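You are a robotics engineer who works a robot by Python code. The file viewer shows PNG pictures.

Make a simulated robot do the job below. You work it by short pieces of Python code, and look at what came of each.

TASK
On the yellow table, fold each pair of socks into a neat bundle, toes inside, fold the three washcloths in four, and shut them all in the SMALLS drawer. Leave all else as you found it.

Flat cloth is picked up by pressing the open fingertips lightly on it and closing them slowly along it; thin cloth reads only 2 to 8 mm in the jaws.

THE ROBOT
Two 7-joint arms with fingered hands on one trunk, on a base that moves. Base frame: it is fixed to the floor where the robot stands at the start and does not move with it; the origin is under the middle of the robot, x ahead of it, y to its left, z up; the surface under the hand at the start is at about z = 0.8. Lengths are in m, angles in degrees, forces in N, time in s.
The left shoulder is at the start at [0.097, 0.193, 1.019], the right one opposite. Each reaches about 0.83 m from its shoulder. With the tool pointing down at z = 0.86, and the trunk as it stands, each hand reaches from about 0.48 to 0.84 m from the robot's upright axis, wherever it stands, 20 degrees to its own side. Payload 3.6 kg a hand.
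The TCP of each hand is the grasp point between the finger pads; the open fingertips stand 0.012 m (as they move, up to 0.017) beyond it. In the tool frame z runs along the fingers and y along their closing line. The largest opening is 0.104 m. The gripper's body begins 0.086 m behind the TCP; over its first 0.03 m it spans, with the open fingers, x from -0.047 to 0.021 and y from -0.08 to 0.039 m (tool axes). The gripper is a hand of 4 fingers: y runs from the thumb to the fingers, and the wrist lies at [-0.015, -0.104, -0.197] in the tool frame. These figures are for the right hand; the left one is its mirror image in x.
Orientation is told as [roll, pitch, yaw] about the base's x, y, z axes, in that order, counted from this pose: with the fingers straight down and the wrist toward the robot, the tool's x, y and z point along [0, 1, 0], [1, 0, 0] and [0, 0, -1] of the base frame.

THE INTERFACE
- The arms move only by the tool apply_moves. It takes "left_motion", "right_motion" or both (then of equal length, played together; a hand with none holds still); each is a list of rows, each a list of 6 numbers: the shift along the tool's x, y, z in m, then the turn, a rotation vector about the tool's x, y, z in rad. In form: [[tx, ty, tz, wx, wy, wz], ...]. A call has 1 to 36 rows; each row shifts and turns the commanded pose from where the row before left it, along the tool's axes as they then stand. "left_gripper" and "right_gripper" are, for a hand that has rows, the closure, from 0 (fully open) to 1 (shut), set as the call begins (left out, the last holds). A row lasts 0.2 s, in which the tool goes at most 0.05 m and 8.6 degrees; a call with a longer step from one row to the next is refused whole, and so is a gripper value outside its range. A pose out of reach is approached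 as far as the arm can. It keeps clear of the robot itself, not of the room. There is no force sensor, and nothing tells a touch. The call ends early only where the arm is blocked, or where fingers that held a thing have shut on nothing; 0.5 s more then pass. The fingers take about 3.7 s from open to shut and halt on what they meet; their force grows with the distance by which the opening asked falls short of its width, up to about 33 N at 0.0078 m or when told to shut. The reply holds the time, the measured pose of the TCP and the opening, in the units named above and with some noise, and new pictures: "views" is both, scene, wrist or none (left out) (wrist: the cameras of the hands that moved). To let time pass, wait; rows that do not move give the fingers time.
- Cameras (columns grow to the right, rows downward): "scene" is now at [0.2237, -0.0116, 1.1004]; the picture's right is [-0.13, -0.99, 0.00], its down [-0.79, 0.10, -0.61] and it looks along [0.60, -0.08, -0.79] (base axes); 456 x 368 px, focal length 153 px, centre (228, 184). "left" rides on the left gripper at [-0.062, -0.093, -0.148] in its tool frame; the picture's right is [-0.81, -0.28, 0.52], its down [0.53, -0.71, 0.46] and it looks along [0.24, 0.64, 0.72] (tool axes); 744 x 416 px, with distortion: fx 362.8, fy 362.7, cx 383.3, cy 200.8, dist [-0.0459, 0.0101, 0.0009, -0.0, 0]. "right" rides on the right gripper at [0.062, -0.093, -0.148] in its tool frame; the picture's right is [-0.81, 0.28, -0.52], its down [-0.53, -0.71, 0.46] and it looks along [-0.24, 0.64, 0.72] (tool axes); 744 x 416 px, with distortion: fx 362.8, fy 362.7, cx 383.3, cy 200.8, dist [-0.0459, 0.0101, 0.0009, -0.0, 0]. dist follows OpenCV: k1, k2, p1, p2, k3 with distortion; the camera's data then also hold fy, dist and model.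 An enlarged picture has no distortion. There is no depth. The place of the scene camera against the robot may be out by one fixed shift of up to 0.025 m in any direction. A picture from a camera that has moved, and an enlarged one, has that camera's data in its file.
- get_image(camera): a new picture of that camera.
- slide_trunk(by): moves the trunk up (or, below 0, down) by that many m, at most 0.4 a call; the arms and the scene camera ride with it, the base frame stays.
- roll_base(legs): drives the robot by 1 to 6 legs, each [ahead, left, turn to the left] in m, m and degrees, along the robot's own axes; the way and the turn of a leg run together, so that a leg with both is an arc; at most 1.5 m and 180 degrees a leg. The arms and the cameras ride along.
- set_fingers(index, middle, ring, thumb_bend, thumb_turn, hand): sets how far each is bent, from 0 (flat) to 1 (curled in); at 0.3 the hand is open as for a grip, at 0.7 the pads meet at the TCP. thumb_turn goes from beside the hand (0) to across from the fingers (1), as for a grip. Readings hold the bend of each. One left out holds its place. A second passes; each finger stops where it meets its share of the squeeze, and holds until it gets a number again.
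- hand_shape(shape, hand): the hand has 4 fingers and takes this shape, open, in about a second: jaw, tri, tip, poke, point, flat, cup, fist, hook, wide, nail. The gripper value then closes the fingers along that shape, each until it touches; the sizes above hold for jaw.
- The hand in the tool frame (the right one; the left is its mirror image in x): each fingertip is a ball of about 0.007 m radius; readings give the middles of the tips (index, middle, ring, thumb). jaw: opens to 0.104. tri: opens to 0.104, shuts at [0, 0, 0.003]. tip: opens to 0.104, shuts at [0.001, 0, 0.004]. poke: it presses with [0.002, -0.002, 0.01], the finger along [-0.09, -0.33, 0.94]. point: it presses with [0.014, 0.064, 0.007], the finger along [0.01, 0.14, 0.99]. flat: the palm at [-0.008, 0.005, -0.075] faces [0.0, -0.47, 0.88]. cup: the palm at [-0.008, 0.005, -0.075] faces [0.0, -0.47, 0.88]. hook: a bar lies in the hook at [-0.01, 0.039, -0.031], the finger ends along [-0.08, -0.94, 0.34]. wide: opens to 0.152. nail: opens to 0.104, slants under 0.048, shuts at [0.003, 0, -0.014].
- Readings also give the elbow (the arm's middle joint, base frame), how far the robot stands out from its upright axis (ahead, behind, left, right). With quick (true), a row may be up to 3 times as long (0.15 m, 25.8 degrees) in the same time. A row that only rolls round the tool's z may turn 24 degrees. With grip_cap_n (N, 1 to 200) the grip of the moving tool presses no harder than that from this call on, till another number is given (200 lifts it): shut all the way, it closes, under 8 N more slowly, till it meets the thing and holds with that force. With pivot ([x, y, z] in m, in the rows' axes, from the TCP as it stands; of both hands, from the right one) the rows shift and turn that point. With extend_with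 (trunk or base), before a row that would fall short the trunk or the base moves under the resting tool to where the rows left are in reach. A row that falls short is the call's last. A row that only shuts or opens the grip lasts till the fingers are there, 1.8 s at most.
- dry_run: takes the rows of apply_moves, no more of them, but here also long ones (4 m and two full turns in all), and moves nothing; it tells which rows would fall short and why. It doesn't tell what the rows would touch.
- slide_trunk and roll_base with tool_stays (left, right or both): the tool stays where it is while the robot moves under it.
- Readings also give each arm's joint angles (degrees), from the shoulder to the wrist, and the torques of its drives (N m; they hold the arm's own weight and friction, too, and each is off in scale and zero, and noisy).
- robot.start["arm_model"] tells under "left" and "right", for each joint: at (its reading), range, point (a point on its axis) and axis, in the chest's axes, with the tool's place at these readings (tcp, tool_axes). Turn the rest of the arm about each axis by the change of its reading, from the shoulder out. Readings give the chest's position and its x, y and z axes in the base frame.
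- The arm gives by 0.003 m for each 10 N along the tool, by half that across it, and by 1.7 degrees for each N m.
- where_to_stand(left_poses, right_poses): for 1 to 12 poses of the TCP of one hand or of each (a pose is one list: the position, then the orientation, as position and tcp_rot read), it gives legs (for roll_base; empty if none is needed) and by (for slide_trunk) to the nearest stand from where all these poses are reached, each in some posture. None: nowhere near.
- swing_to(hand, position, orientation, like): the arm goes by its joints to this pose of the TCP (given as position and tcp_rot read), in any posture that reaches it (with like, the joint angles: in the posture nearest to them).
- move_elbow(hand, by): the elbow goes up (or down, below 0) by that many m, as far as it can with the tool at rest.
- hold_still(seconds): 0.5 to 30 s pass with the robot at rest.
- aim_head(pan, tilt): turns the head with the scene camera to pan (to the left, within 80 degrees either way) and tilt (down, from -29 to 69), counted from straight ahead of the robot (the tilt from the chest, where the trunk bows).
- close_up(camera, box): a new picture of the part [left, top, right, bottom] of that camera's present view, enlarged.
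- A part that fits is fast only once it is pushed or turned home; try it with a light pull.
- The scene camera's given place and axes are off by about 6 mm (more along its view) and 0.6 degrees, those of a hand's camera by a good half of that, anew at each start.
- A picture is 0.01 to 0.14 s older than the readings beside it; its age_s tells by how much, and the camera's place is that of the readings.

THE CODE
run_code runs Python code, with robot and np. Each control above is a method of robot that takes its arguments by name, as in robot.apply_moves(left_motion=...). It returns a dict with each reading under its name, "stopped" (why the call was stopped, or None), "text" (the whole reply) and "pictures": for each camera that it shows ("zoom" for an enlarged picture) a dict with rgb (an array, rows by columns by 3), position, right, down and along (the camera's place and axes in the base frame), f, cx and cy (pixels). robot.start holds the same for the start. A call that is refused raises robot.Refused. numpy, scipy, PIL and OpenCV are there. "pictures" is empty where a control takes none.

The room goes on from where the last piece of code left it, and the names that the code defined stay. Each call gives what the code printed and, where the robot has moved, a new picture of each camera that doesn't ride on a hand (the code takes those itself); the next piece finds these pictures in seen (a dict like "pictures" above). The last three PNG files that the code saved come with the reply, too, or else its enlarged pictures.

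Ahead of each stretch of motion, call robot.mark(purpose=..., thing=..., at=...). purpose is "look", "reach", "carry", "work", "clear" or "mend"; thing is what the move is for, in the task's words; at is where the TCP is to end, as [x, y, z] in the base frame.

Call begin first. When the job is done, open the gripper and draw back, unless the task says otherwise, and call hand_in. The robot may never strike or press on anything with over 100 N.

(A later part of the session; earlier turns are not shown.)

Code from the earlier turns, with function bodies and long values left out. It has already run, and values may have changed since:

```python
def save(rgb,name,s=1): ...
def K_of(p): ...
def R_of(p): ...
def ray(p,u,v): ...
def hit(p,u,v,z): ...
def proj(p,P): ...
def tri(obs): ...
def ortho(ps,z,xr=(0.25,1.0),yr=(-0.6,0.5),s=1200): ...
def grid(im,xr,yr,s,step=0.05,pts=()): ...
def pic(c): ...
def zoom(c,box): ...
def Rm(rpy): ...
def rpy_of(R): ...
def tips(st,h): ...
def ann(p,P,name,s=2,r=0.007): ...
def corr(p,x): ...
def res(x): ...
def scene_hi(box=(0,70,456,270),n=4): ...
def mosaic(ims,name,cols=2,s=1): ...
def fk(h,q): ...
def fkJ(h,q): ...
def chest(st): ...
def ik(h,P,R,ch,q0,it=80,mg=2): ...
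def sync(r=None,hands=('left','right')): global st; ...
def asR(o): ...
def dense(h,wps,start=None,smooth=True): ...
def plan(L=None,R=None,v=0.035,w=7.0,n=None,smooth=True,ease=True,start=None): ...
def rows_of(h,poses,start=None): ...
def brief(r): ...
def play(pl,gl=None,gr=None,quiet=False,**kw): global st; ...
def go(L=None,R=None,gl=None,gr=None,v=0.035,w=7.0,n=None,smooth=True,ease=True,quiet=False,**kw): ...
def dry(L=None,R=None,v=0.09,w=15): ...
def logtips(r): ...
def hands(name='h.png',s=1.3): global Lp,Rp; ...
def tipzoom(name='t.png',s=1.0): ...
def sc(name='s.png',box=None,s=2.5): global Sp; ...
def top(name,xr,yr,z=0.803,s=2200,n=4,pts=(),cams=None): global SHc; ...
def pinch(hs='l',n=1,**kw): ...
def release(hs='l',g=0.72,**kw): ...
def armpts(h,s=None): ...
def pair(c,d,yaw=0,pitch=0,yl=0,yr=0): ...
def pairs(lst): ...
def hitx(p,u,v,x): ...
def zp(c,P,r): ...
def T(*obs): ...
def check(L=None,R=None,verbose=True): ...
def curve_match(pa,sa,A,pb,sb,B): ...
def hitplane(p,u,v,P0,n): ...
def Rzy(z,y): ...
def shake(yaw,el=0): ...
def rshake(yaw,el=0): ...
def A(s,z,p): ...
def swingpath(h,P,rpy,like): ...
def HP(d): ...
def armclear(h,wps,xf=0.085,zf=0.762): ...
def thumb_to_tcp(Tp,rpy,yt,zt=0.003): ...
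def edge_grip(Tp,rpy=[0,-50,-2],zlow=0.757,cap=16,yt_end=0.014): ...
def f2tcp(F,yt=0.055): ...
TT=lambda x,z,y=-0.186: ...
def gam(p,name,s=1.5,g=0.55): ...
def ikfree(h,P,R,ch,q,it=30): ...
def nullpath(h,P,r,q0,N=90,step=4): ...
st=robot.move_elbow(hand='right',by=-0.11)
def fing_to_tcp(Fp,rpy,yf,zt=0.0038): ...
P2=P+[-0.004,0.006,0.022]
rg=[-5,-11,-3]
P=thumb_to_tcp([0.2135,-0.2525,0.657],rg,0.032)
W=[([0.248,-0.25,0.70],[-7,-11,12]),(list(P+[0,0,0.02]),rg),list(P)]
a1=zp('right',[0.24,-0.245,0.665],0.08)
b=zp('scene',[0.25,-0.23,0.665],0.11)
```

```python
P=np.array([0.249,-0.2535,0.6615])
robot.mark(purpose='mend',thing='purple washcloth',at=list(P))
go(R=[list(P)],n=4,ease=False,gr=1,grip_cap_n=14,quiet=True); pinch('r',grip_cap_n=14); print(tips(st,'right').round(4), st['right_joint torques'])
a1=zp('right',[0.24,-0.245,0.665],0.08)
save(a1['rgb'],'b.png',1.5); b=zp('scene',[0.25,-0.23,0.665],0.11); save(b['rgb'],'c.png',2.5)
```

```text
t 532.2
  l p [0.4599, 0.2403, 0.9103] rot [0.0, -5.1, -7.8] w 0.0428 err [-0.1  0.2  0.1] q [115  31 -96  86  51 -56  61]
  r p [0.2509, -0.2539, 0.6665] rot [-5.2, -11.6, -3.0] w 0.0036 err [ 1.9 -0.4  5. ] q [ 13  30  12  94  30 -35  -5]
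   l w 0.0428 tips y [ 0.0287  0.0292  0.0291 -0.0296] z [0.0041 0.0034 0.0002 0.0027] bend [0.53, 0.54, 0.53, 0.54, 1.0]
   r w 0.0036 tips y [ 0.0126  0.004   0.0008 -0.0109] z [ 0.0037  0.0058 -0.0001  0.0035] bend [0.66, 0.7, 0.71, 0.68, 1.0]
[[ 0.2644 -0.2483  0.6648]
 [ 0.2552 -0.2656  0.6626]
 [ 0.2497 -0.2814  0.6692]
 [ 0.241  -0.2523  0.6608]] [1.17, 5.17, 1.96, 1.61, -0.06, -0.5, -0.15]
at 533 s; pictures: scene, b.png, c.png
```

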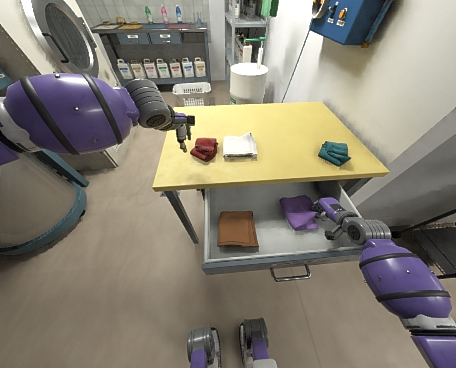

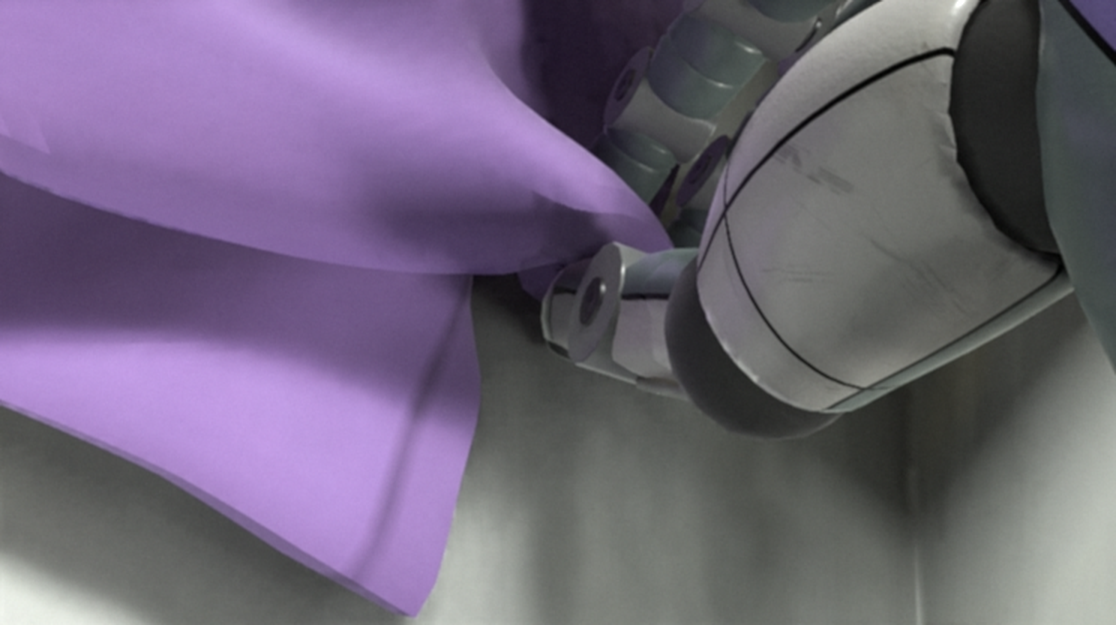

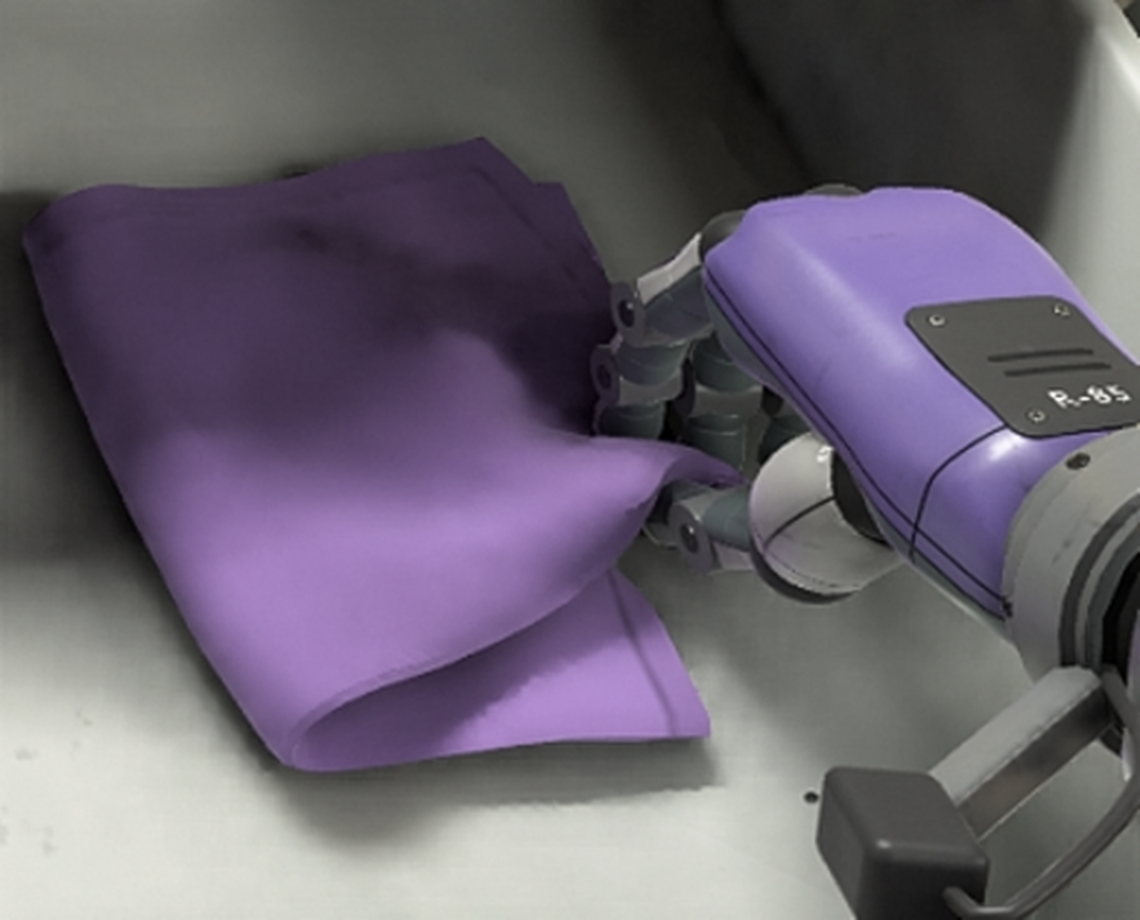

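```python
P2=np.array([0.243,-0.238,0.705])
robot.mark(purpose='mend',thing='purple washcloth',at=list(P2))
go(R=[([0.247,-0.25,0.68],rg),(list(P2),[-5,-11,-8])],v=0.011); logtips(st)
a1=zp('right',[0.24,-0.22,0.68],0.1)
save(a1['rgb'],'b.png',1.5); b=zp('scene',[0.25,-0.21,0.675],0.13); save(b['rgb'],'c.png',2.5)
```

```text
t 534.1
  l p [0.4601, 0.24, 0.9103] rot [0.0, -5.1, -7.8] w 0.0428 err [ 0.1 -0.1  0.1] q [115  31 -96  86  51 -56  61]
  r p [0.2431, -0.238, 0.7055] rot [-5.2, -10.9, -8.1] w 0.0011 err [0.1 0.  0.5] q [ 11  24  16 106  20 -46   3]
   l w 0.0428 tips y [ 0.0287  0.0292  0.0291 -0.0296] z [0.0041 0.0034 0.0002 0.0027] bend [0.53, 0.54, 0.53, 0.54, 1.0]
   r w 0.0011 tips y [ 0.0115  0.0038  0.0008 -0.0091] z [ 0.0041  0.0048 -0.0001  0.0039] bend [0.68, 0.7, 0.71, 0.68, 1.0]
at 534 s; pictures: scene, b.png, c.png
```

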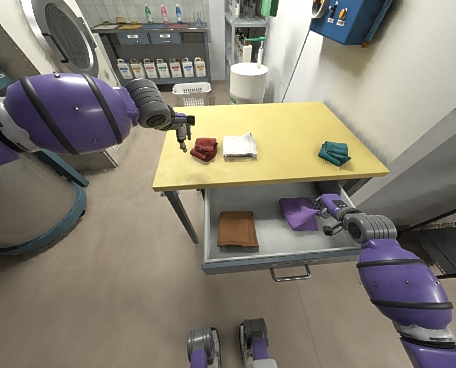

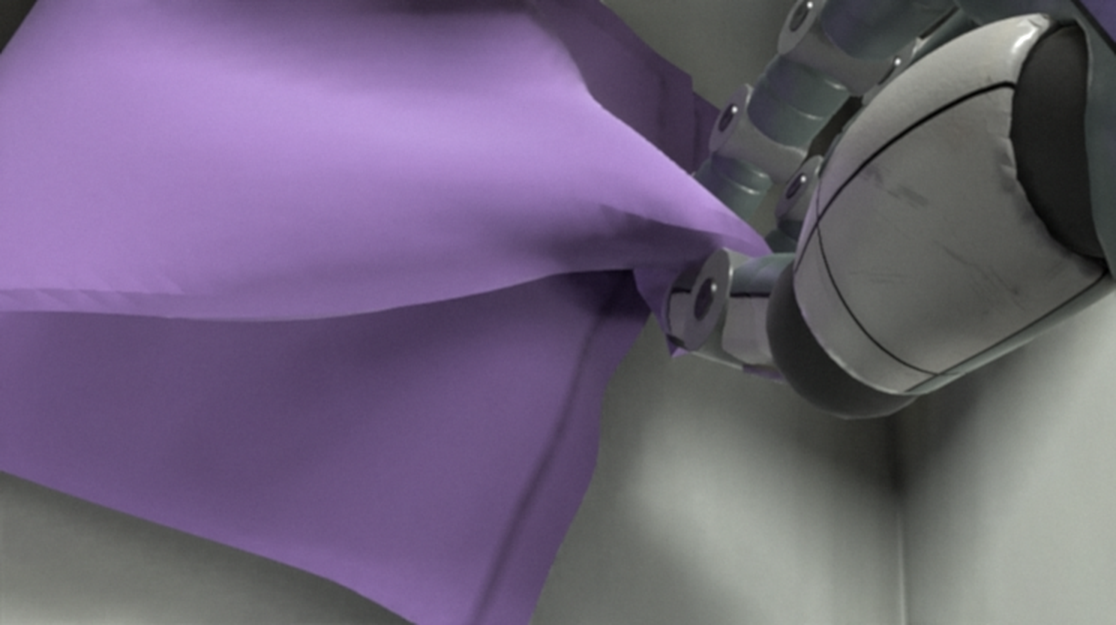

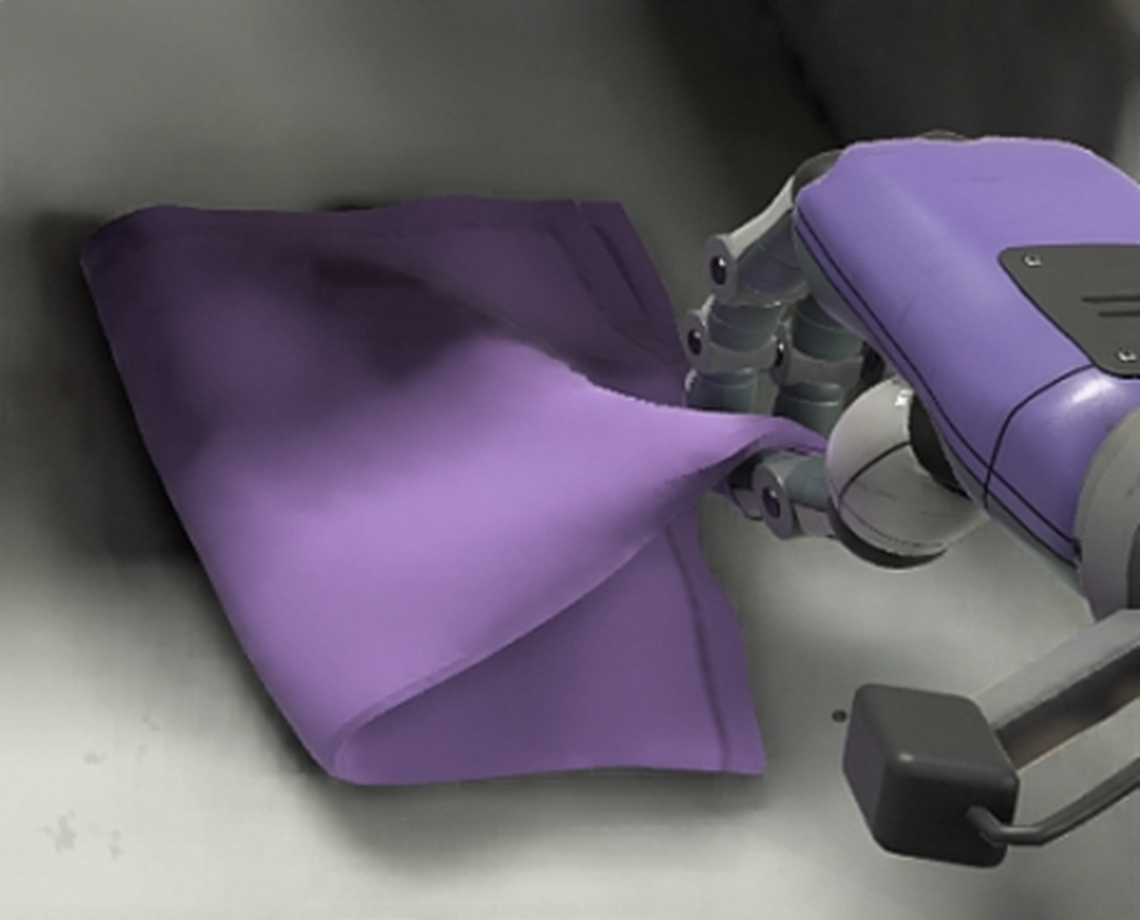

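```python
P2=np.array([0.211,-0.216,0.703])
robot.mark(purpose='mend',thing='purple washcloth',at=list(P2))
W=[([0.228,-0.222,0.715],[-4,-9,-15]),(list(P2),[-3,-7,-22])]
armclear('right',W)
go(R=W,v=0.011); logtips(st)
a1=zp('right',[0.22,-0.2,0.68],0.1)
save(a1['rgb'],'b.png',1.5); b=zp('scene',[0.25,-0.19,0.675],0.13); save(b['rgb'],'c.png',2.5)
```

```text
clear over drawer front: forearm 0.070 camera 0.055 hand 0.023 q [ 11.  12.  18. 114.   5. -57.  13.] elbow [-0.19 -0.11  0.87]
t 535.8
  l p [0.46, 0.2399, 0.9103] rot [0.0, -5.1, -7.8] w 0.0428 err [ 0.  -0.2  0.1] q [115  31 -96  86  51 -56  61]
  r p [0.2107, -0.2163, 0.7036] rot [-3.2, -7.0, -21.9] w 0.0011 err [-0.3 -0.3  0.6] q [ 10  13  18 114   5 -57  13]
   l w 0.0428 tips y [ 0.0287  0.0292  0.0291 -0.0296] z [0.0041 0.0034 0.0002 0.0027] bend [0.53, 0.54, 0.53, 0.54, 1.0]
   r w 0.0011 tips y [ 0.0115  0.0038  0.0008 -0.0092] z [ 0.0041  0.0048 -0.0001  0.0033] bend [0.68, 0.7, 0.71, 0.68, 1.0]
at 536 s; pictures: scene, b.png, c.png
```

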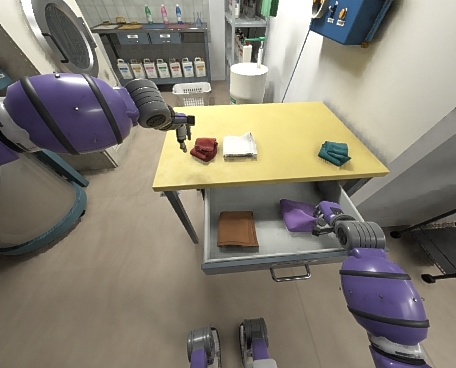

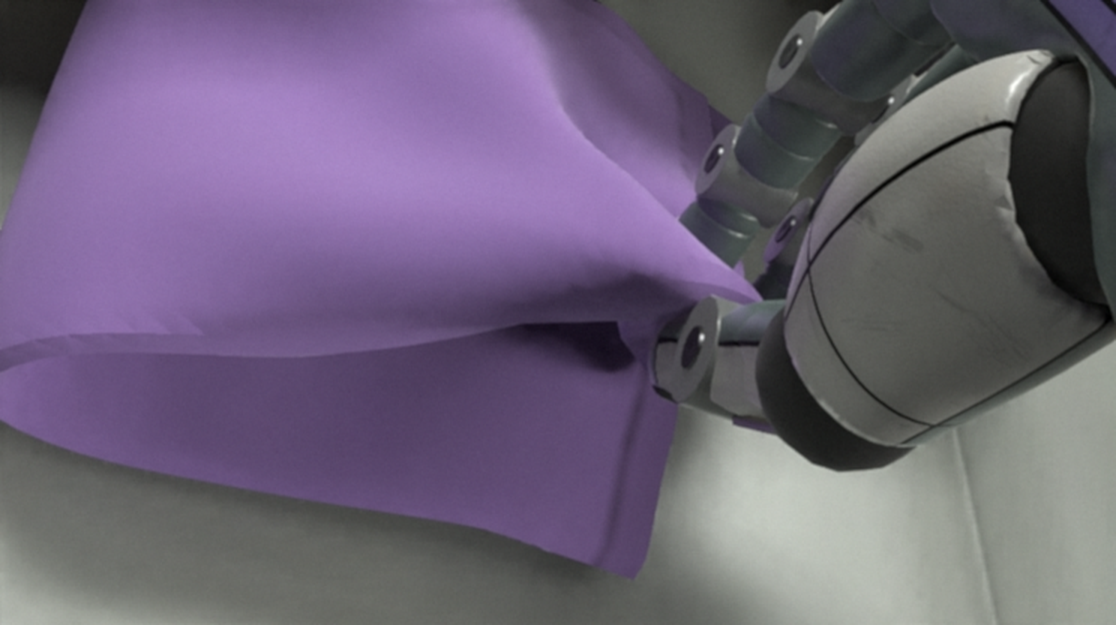

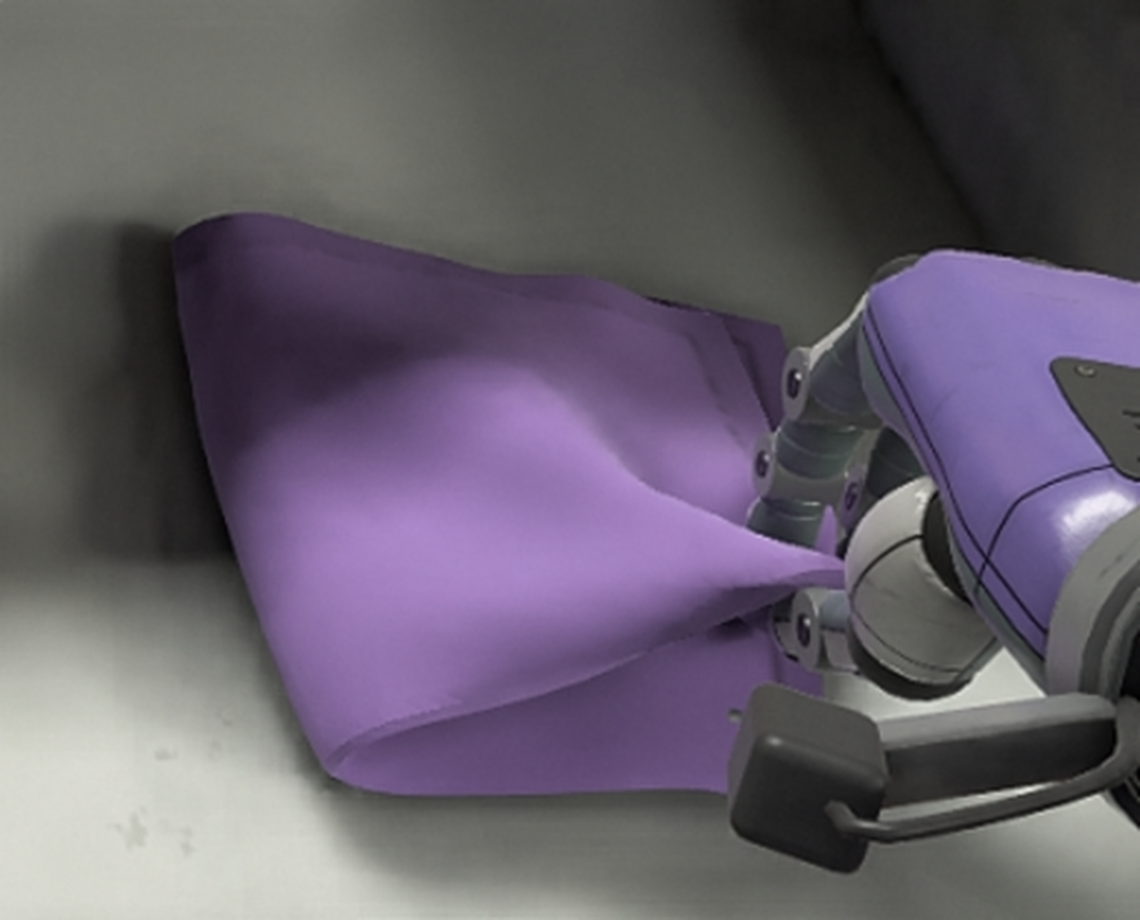

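```python
for nm,u,v,z in [('lc',636,578,0.663),('r-edge',677,405,0.667),('lnear',480,527,0.665),('lnear2',200,478,0.665),('far',708,97,0.667)]: print(nm,hit(a1,u/1.5,v/1.5,z).round(4))
for nm,u,v,z in [('far up',722,314,0.667),('far low',780,326,0.658),('spine near',330,770,0.668),('spine far',175,240,0.668)]: print(nm,hit(b,u/2.5,v/2.5,z).round(4))
print('edge upper'); curve_match(a1,1.5,[(100,352),(300,357),(450,338),(530,324),(615,320)],b,2.5,[(345,760),(380,735),(450,712),(560,680),(650,648),(740,612),(775,600)])
print(tips(st,'right').round(3))
save(grid(ortho(pic('right'),0.665,(0.14,0.36),(-0.31,-0.07),4000),(0.14,0.36),(-0.31,-0.07),4000),'u.png')
```

```text
lc [ 0.1781 -0.2239  0.663 ]
r-edge [ 0.2105 -0.2333  0.667 ]
lnear [ 0.1846 -0.1917  0.665 ]
lnear2 [ 0.1888 -0.1465  0.665 ]
far [ 0.2942 -0.251   0.667 ]
far up [ 0.2871 -0.2489  0.667 ]
far low [ 0.2863 -0.2679  0.658 ]
spine near [ 0.1884 -0.1118  0.668 ]
spine far [ 0.3234 -0.1212  0.668 ]
edge upper
   (array([ 0.18 , -0.122,  0.729]), array([0., 0.]))
   (array([ 0.183, -0.141,  0.726]), array([0., 0.]))
   (array([ 0.184, -0.154,  0.735]), array([0., 0.]))
   (array([ 0.184, -0.161,  0.741]), array([0.1, 0.1]))
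   (array([ 0.187, -0.172,  0.741]), array([0.1, 0.1]))
[[ 0.224 -0.215  0.701]
 [ 0.21  -0.229  0.7  ]
 [ 0.201 -0.242  0.705]
 [ 0.202 -0.214  0.699]]
at 536 s; pictures: u.png
```

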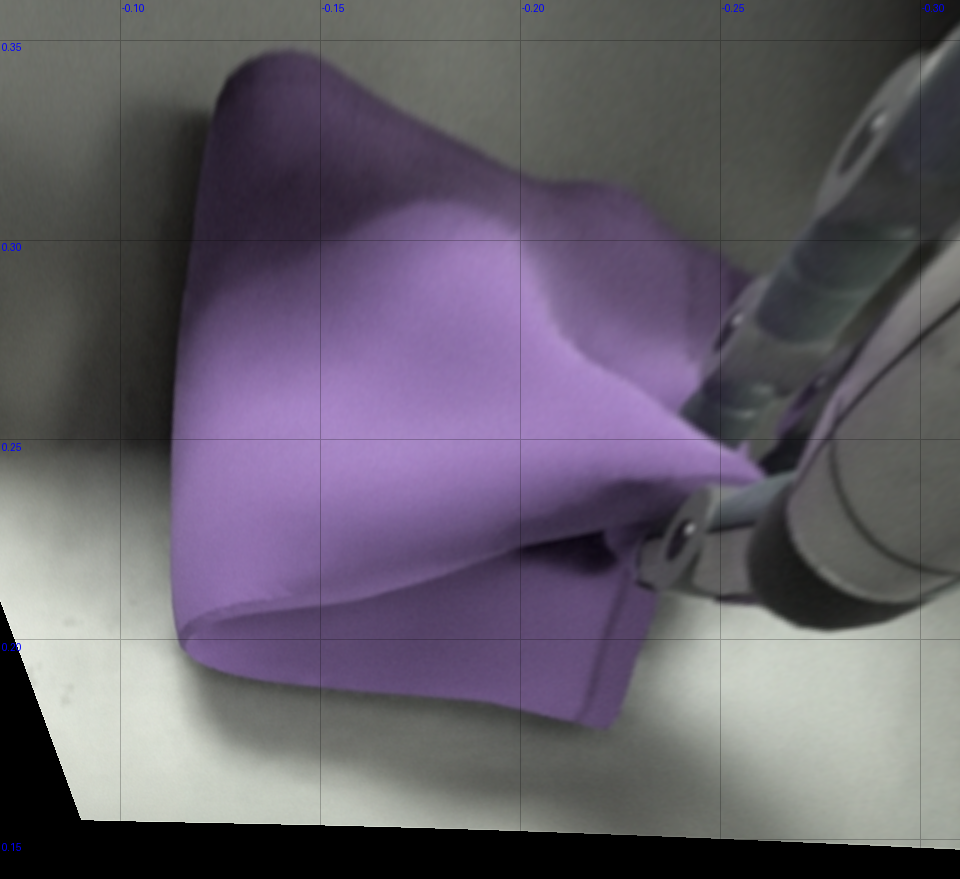

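```python
Tp=np.array([0.193,-0.2105,0.672]); rg=[-3,-8,-21]
P=thumb_to_tcp(Tp,rg,0.009)
robot.mark(purpose='mend',thing='purple washcloth',at=list(P))
W=[(list(P),rg)]; armclear('right',W)
go(R=W,v=0.01); print(tips(st,'right').round(4))
rg2=[-3,-16,-20]; P2=thumb_to_tcp(Tp,rg2,0.040)
go(R=[(list(P2),rg2)],n=6,ease=False,gr=0.38); logtips(st); print(tips(st,'right').round(4))
a1=zp('right',[0.23,-0.2,0.67],0.1)
save(a1['rgb'],'b.png',1.5); b=zp('scene',[0.25,-0.19,0.675],0.13); save(b['rgb'],'c.png',2.5)
```

```text
clear over drawer front: forearm 0.045 camera 0.023 hand -0.004 q [  8.  11.  18. 111.   5. -50.  12.] elbow [-0.2  -0.1   0.87]
t 537.0
  l p [0.46, 0.2401, 0.9102] rot [0.0, -5.1, -7.8] w 0.0428 err [0. 0. 0.] q [115  31 -96  86  51 -56  61]
  r p [0.2014, -0.2134, 0.6773] rot [-3.0, -7.9, -21.3] w 0.0010 err [ 0.4 -0.   1.1] q [  8  14  16 111   4 -50  16]
[[ 0.2148 -0.2121  0.6745]
 [ 0.201  -0.2263  0.6737]
 [ 0.1919 -0.2393  0.6789]
 [ 0.1929 -0.2113  0.6728]]
t 538.7
  l p [0.4601, 0.2399, 0.9103] rot [0.0, -5.1, -7.8] w 0.0428 err [ 0.1 -0.2  0.1] q [115  31 -96  86  51 -56  61]
  r p [0.2288, -0.2238, 0.6861] rot [-3.2, -16.0, -20.2] w 0.0633 err [ 0.4 -0.6  0.2] q [  9  13  16 108   2 -40  16]
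   l w 0.0428 tips y [ 0.0287  0.0292  0.0291 -0.0296] z [0.0041 0.0034 0.0002 0.0027] bend [0.53, 0.54, 0.53, 0.54, 1.0]
   r w 0.0633 tips y [ 0.0388  0.0399  0.0405 -0.0405] z [0.0038 0.004  0.     0.0027] bend [0.45, 0.45, 0.45, 0.47, 0.99]
[[ 0.2668 -0.2318  0.6928]
 [ 0.2617 -0.2481  0.6939]
 [ 0.2554 -0.2631  0.6988]
 [ 0.193  -0.2105  0.6723]]
at 539 s; pictures: scene, b.png, c.png
```

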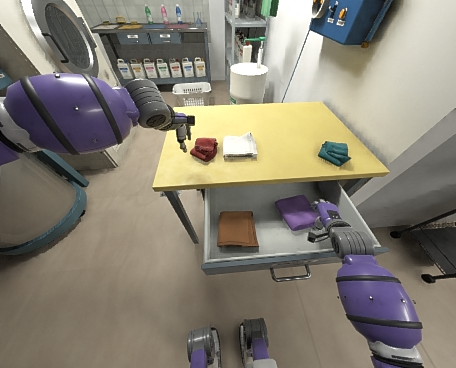

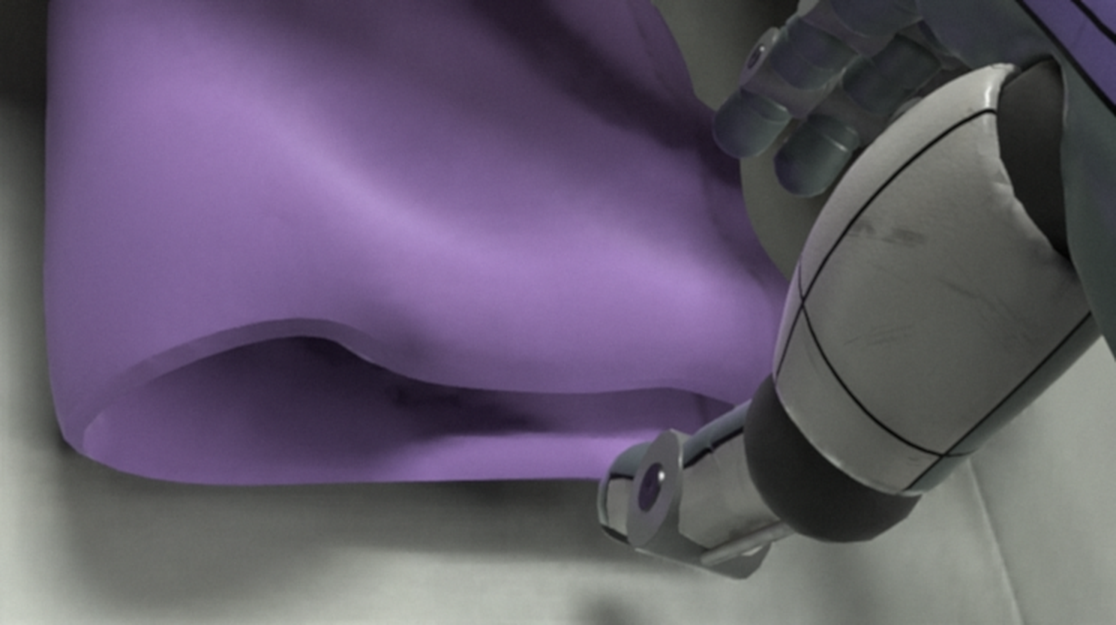

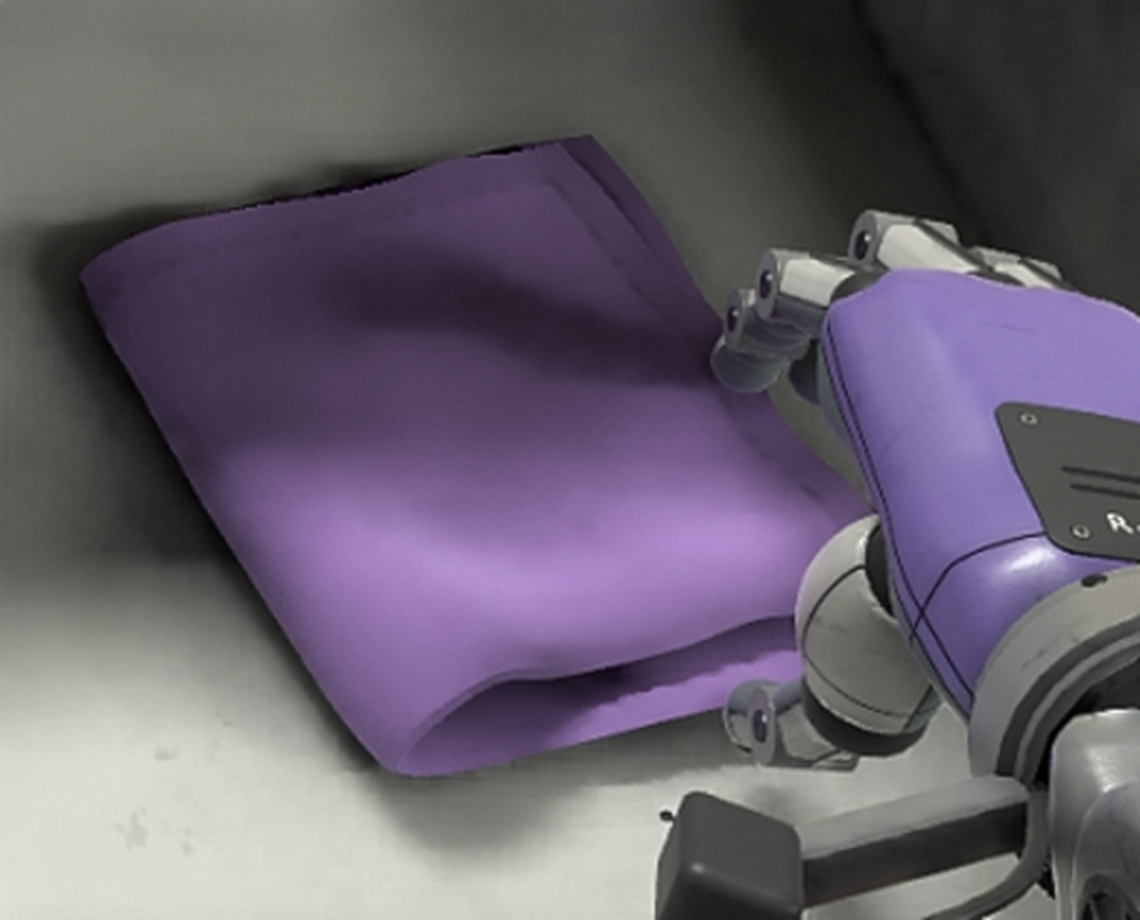

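```python
robot.mark(purpose='clear',thing='purple washcloth',at=[0.25,-0.17,0.76])
go(R=[([0.228,-0.22,0.715],[-2,-14,-18]),([0.245,-0.185,0.755],[0,-10,-10])],v=0.025)
a1=zp('right',[0.27,-0.18,0.67],0.14); save(a1['rgb'],'b.png',1.5)
top('t.png',(0.15,0.40),(-0.33,-0.07),z=0.668,s=3600)
save(grid(ortho(pic('right'),0.668,(0.15,0.40),(-0.33,-0.07),3600),(0.15,0.40),(-0.33,-0.07),3600),'u.png')
```

```text
t 540.1
  l p [0.4601, 0.24, 0.9102] rot [0.1, -5.1, -7.8] w 0.0428 err [ 0.1 -0.1  0. ] q [115  31 -96  86  51 -56  61]
  r p [0.2452, -0.1853, 0.7558] rot [-0.4, -9.9, -10.0] w 0.0633 err [ 0.2 -0.3  0.8] q [ 12  25  13 119  18 -59  13]
at 540 s; pictures: scene, b.png, t.png, u.png
```

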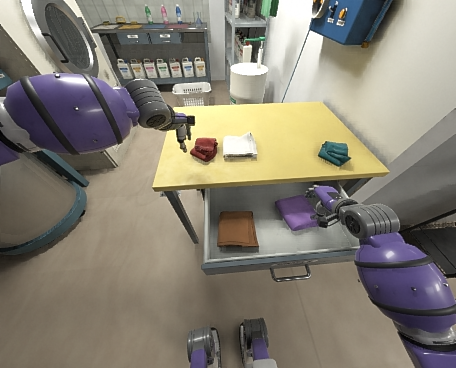

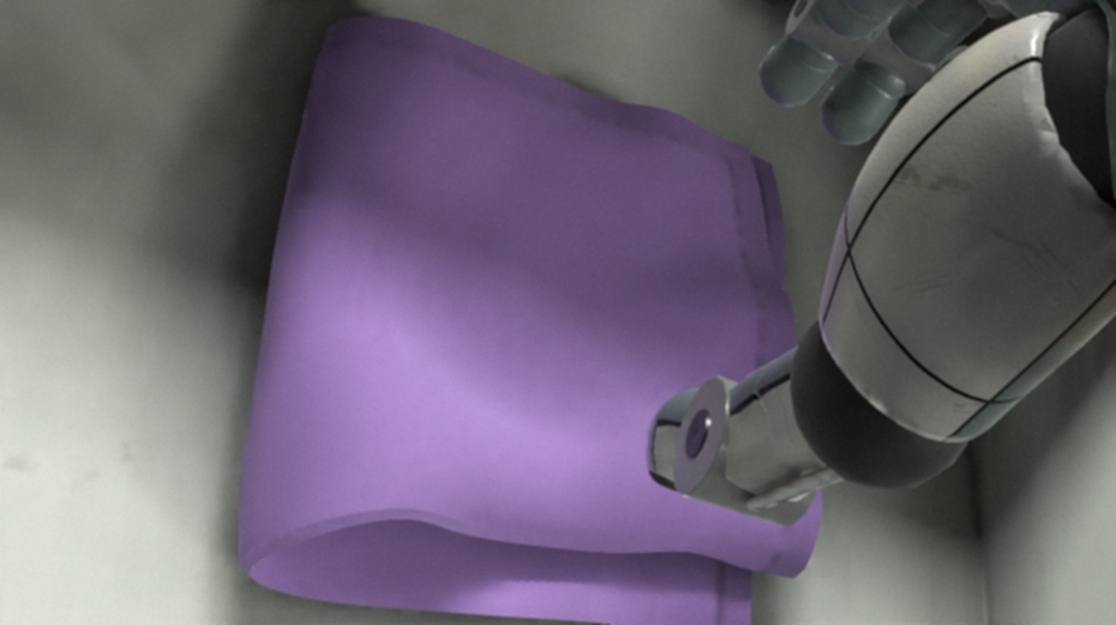

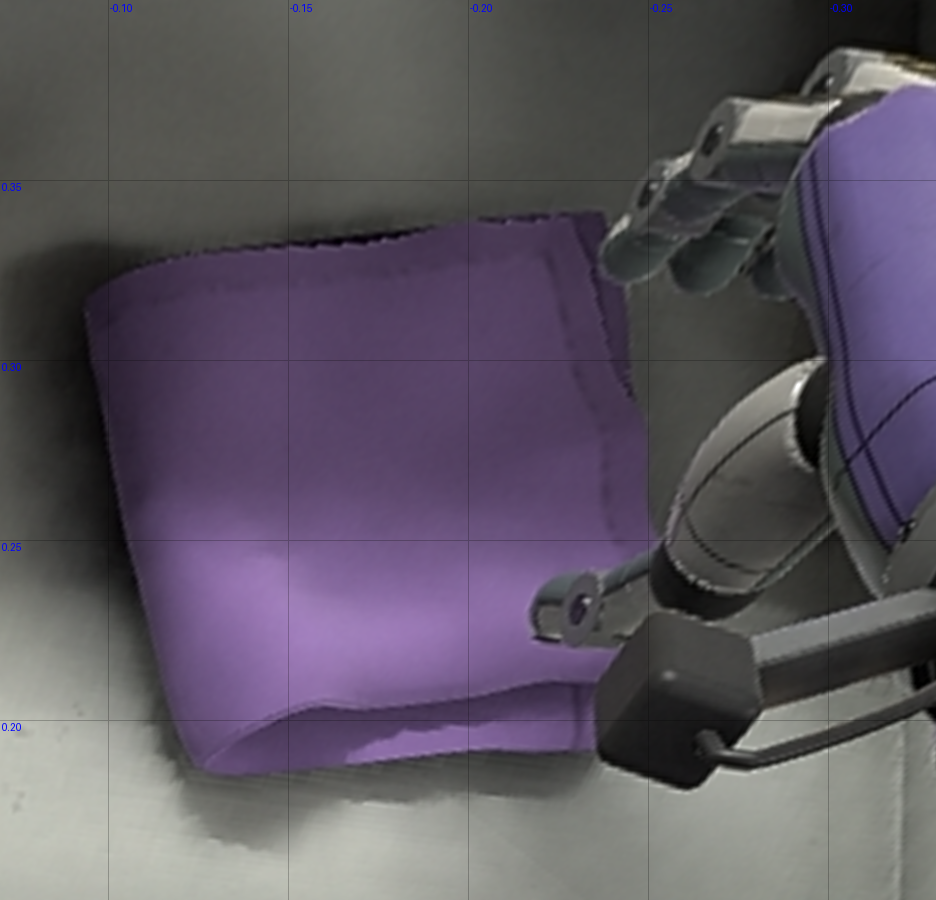

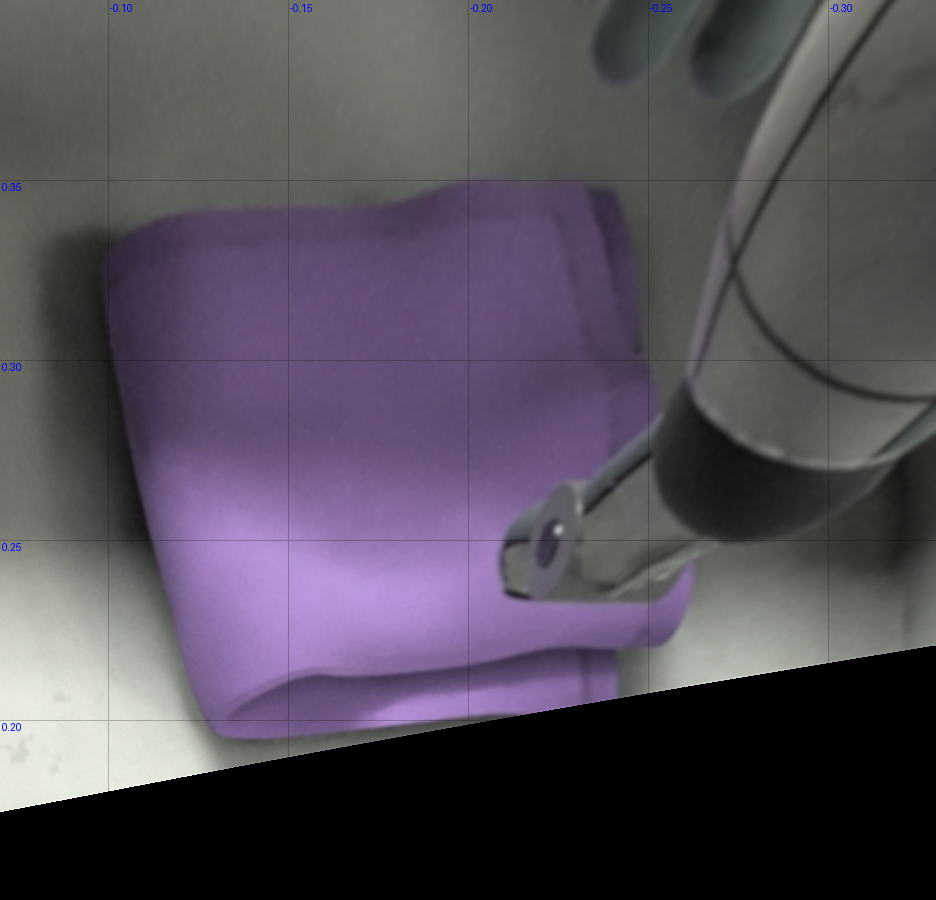

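```python
top('t.png',(0.32,0.66),(-0.10,0.30),z=0.812,s=2700)
Lp=pic('left'); save(grid(ortho(Lp,0.812,(0.32,0.66),(-0.10,0.30),2700),(0.32,0.66),(-0.10,0.30),2700),'u.png')
wz=zp('left',[0.53,0.04,0.81],0.13); save(wz['rgb'],'b.png',1.5)
```

```text
at 540 s; pictures: t.png, u.png, b.png
```

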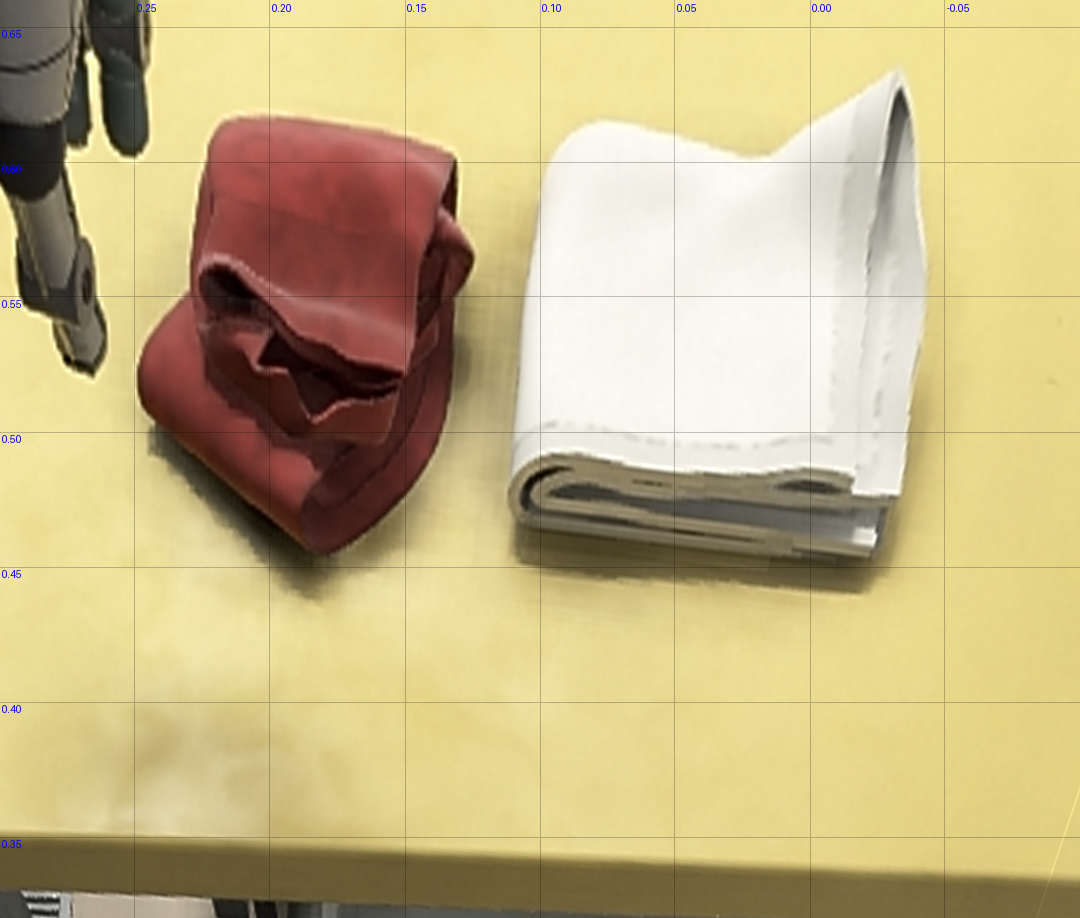

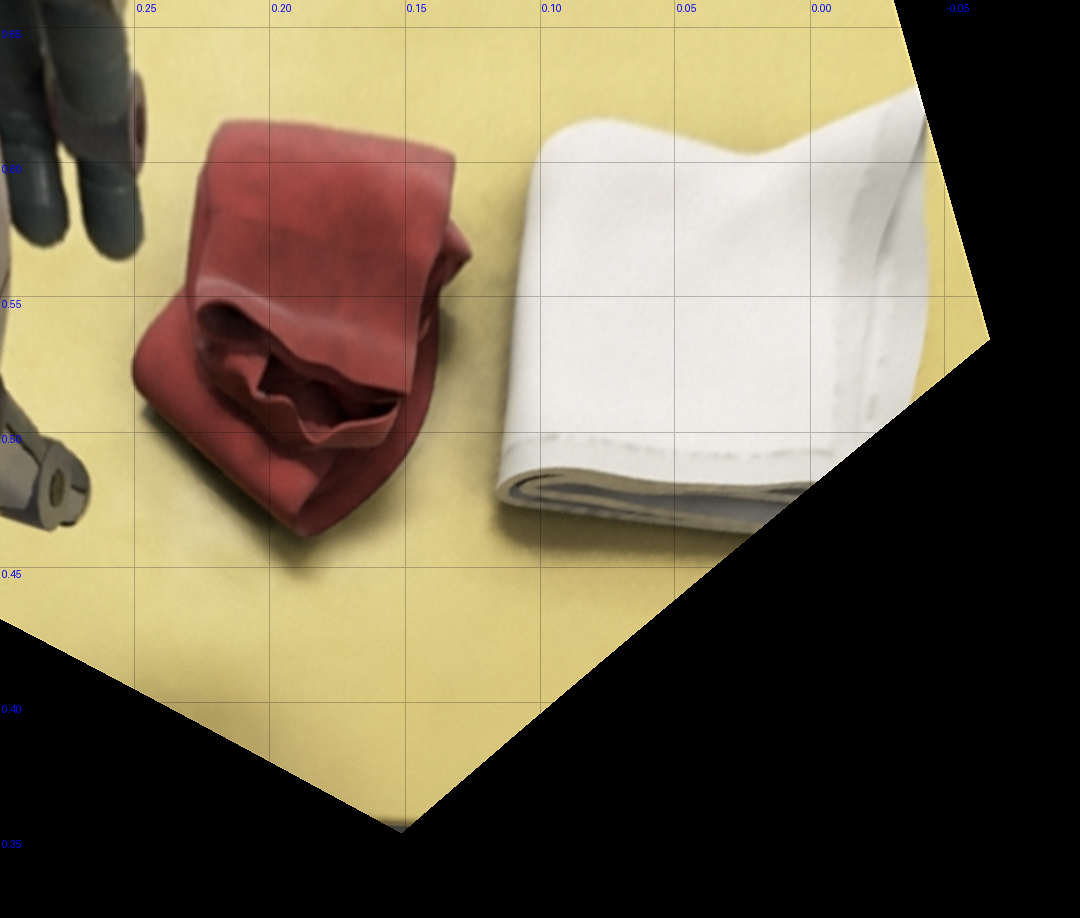

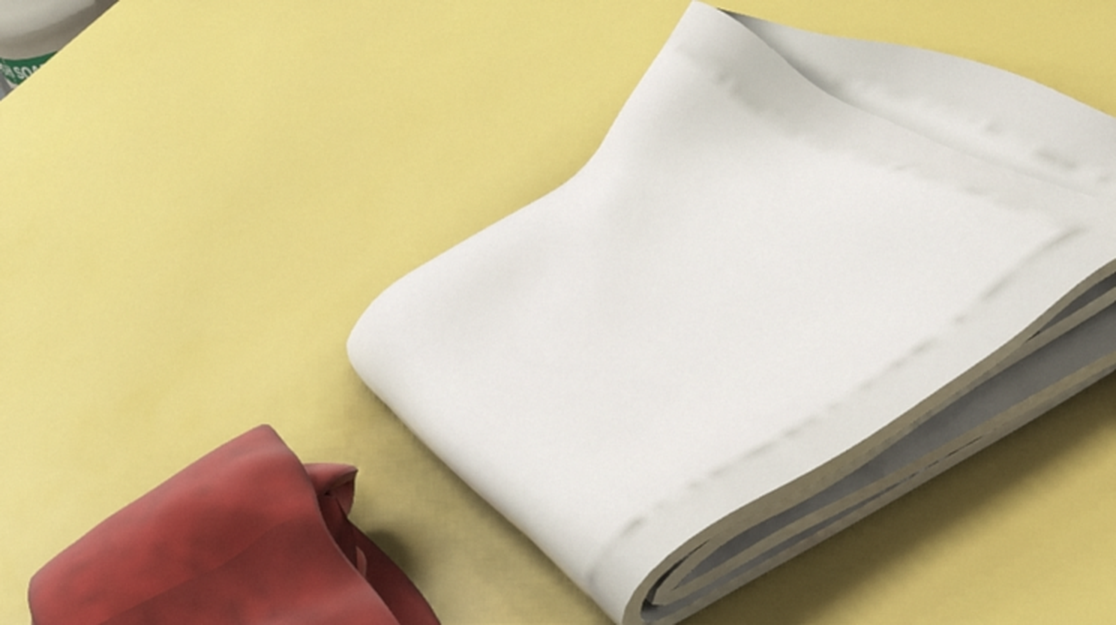

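```python
W=[([0.255,-0.15,0.83],[0,-8,-6]),([0.36,-0.065,0.885],[0,-4,-4]),([0.535,0.035,0.875],[0,0,-4]),([0.556,0.043,0.828],[0,0,-4])]
r=dry(R=W)
if 'every row' in r['text']:
    robot.mark(purpose='reach',thing='white washcloth',at=[0.556,0.043,0.828])
    go(R=W,v=0.04,gr=0.62); logtips(st); print(st['right_joint torques'])
    a1=zp('right',[0.53,0.045,0.81],0.12); save(a1['rgb'],'b.png',1.5)
```

```text
6 rows: every row is in reach
right fingertips at the last pose, as now bent (base frame): [[0.596, 0.045, 0.823], [0.596, 0.028, 0.823], [0.595, 0.012, 0.827], [0.516, 0.045, 0.825]]
t 544.0
  l p [0.4599, 0.2403, 0.9102] rot [0.0, -5.1, -7.8] w 0.0428 err [-0.1  0.2  0. ] q [115  31 -96  86  51 -56  61]
  r p [0.5568, 0.0421, 0.8273] rot [0.1, 0.0, -4.0] w 0.0392 err [ 0.8 -0.9 -0.7] q [ 93   0 -28  29  13 -55  21]
   l w 0.0428 tips y [ 0.0287  0.0292  0.0291 -0.0296] z [0.0041 0.0034 0.0002 0.0027] bend [0.53, 0.54, 0.53, 0.54, 1.0]
   r w 0.0392 tips y [ 0.0269  0.0265  0.0281 -0.0278] z [ 0.0037  0.0041 -0.0007  0.0025] bend [0.55, 0.55, 0.55, 0.55, 1.0]
[19.09, -1.3, 1.39, 5.1, -0.21, 0.43, 0.0]
at 544 s; pictures: scene, b.png
```

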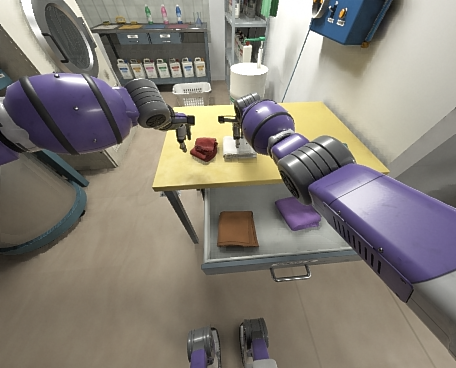

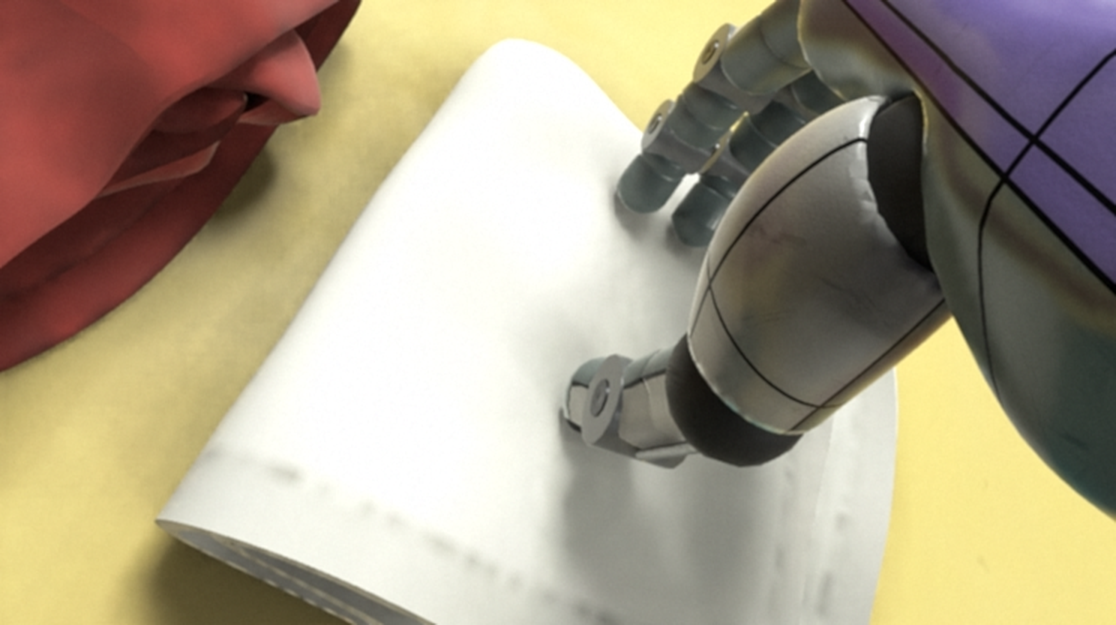

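```python
robot.mark(purpose='carry',thing='white washcloth',at=[0.40,0.085,0.825])
W=[[0.553,0.043,0.8245],[0.47,0.052,0.8245],([0.400,0.083,0.8245],[0,0,-1.5])]
go(R=W,v=0.02); logtips(st); print(st['right_joint torques'])
a1=zp('right',[0.36,0.085,0.805],0.12); save(a1['rgb'],'b.png',1.5)
b=zp('scene',[0.36,0.085,0.805],0.15); save(b['rgb'],'c.png',2.5)
c=zp('left',[0.36,0.085,0.805],0.15); save(c['rgb'],'a.png',1.5)
```

```text
t 546.6
  l p [0.46, 0.2401, 0.9102] rot [0.0, -5.1, -7.8] w 0.0428 err [0. 0. 0.] q [115  31 -96  86  51 -56  61]
  r p [0.4018, 0.0827, 0.8255] rot [0.0, -0.1, -1.9] w 0.0414 err [ 1.8 -0.3  1. ] q [ 64  14 -35  93   9 -85  37]
   l w 0.0428 tips y [ 0.0287  0.0292  0.0291 -0.0296] z [0.0041 0.0034 0.0002 0.0027] bend [0.53, 0.54, 0.53, 0.54, 1.0]
   r w 0.0414 tips y [ 0.0269  0.0271  0.0281 -0.0279] z [ 0.0037  0.0037 -0.0007  0.0017] bend [0.55, 0.55, 0.55, 0.52, 1.0]
[11.67, -1.06, 2.62, 3.91, 0.04, 0.05, 0.01]
at 547 s; pictures: scene, b.png, c.png, a.png
```

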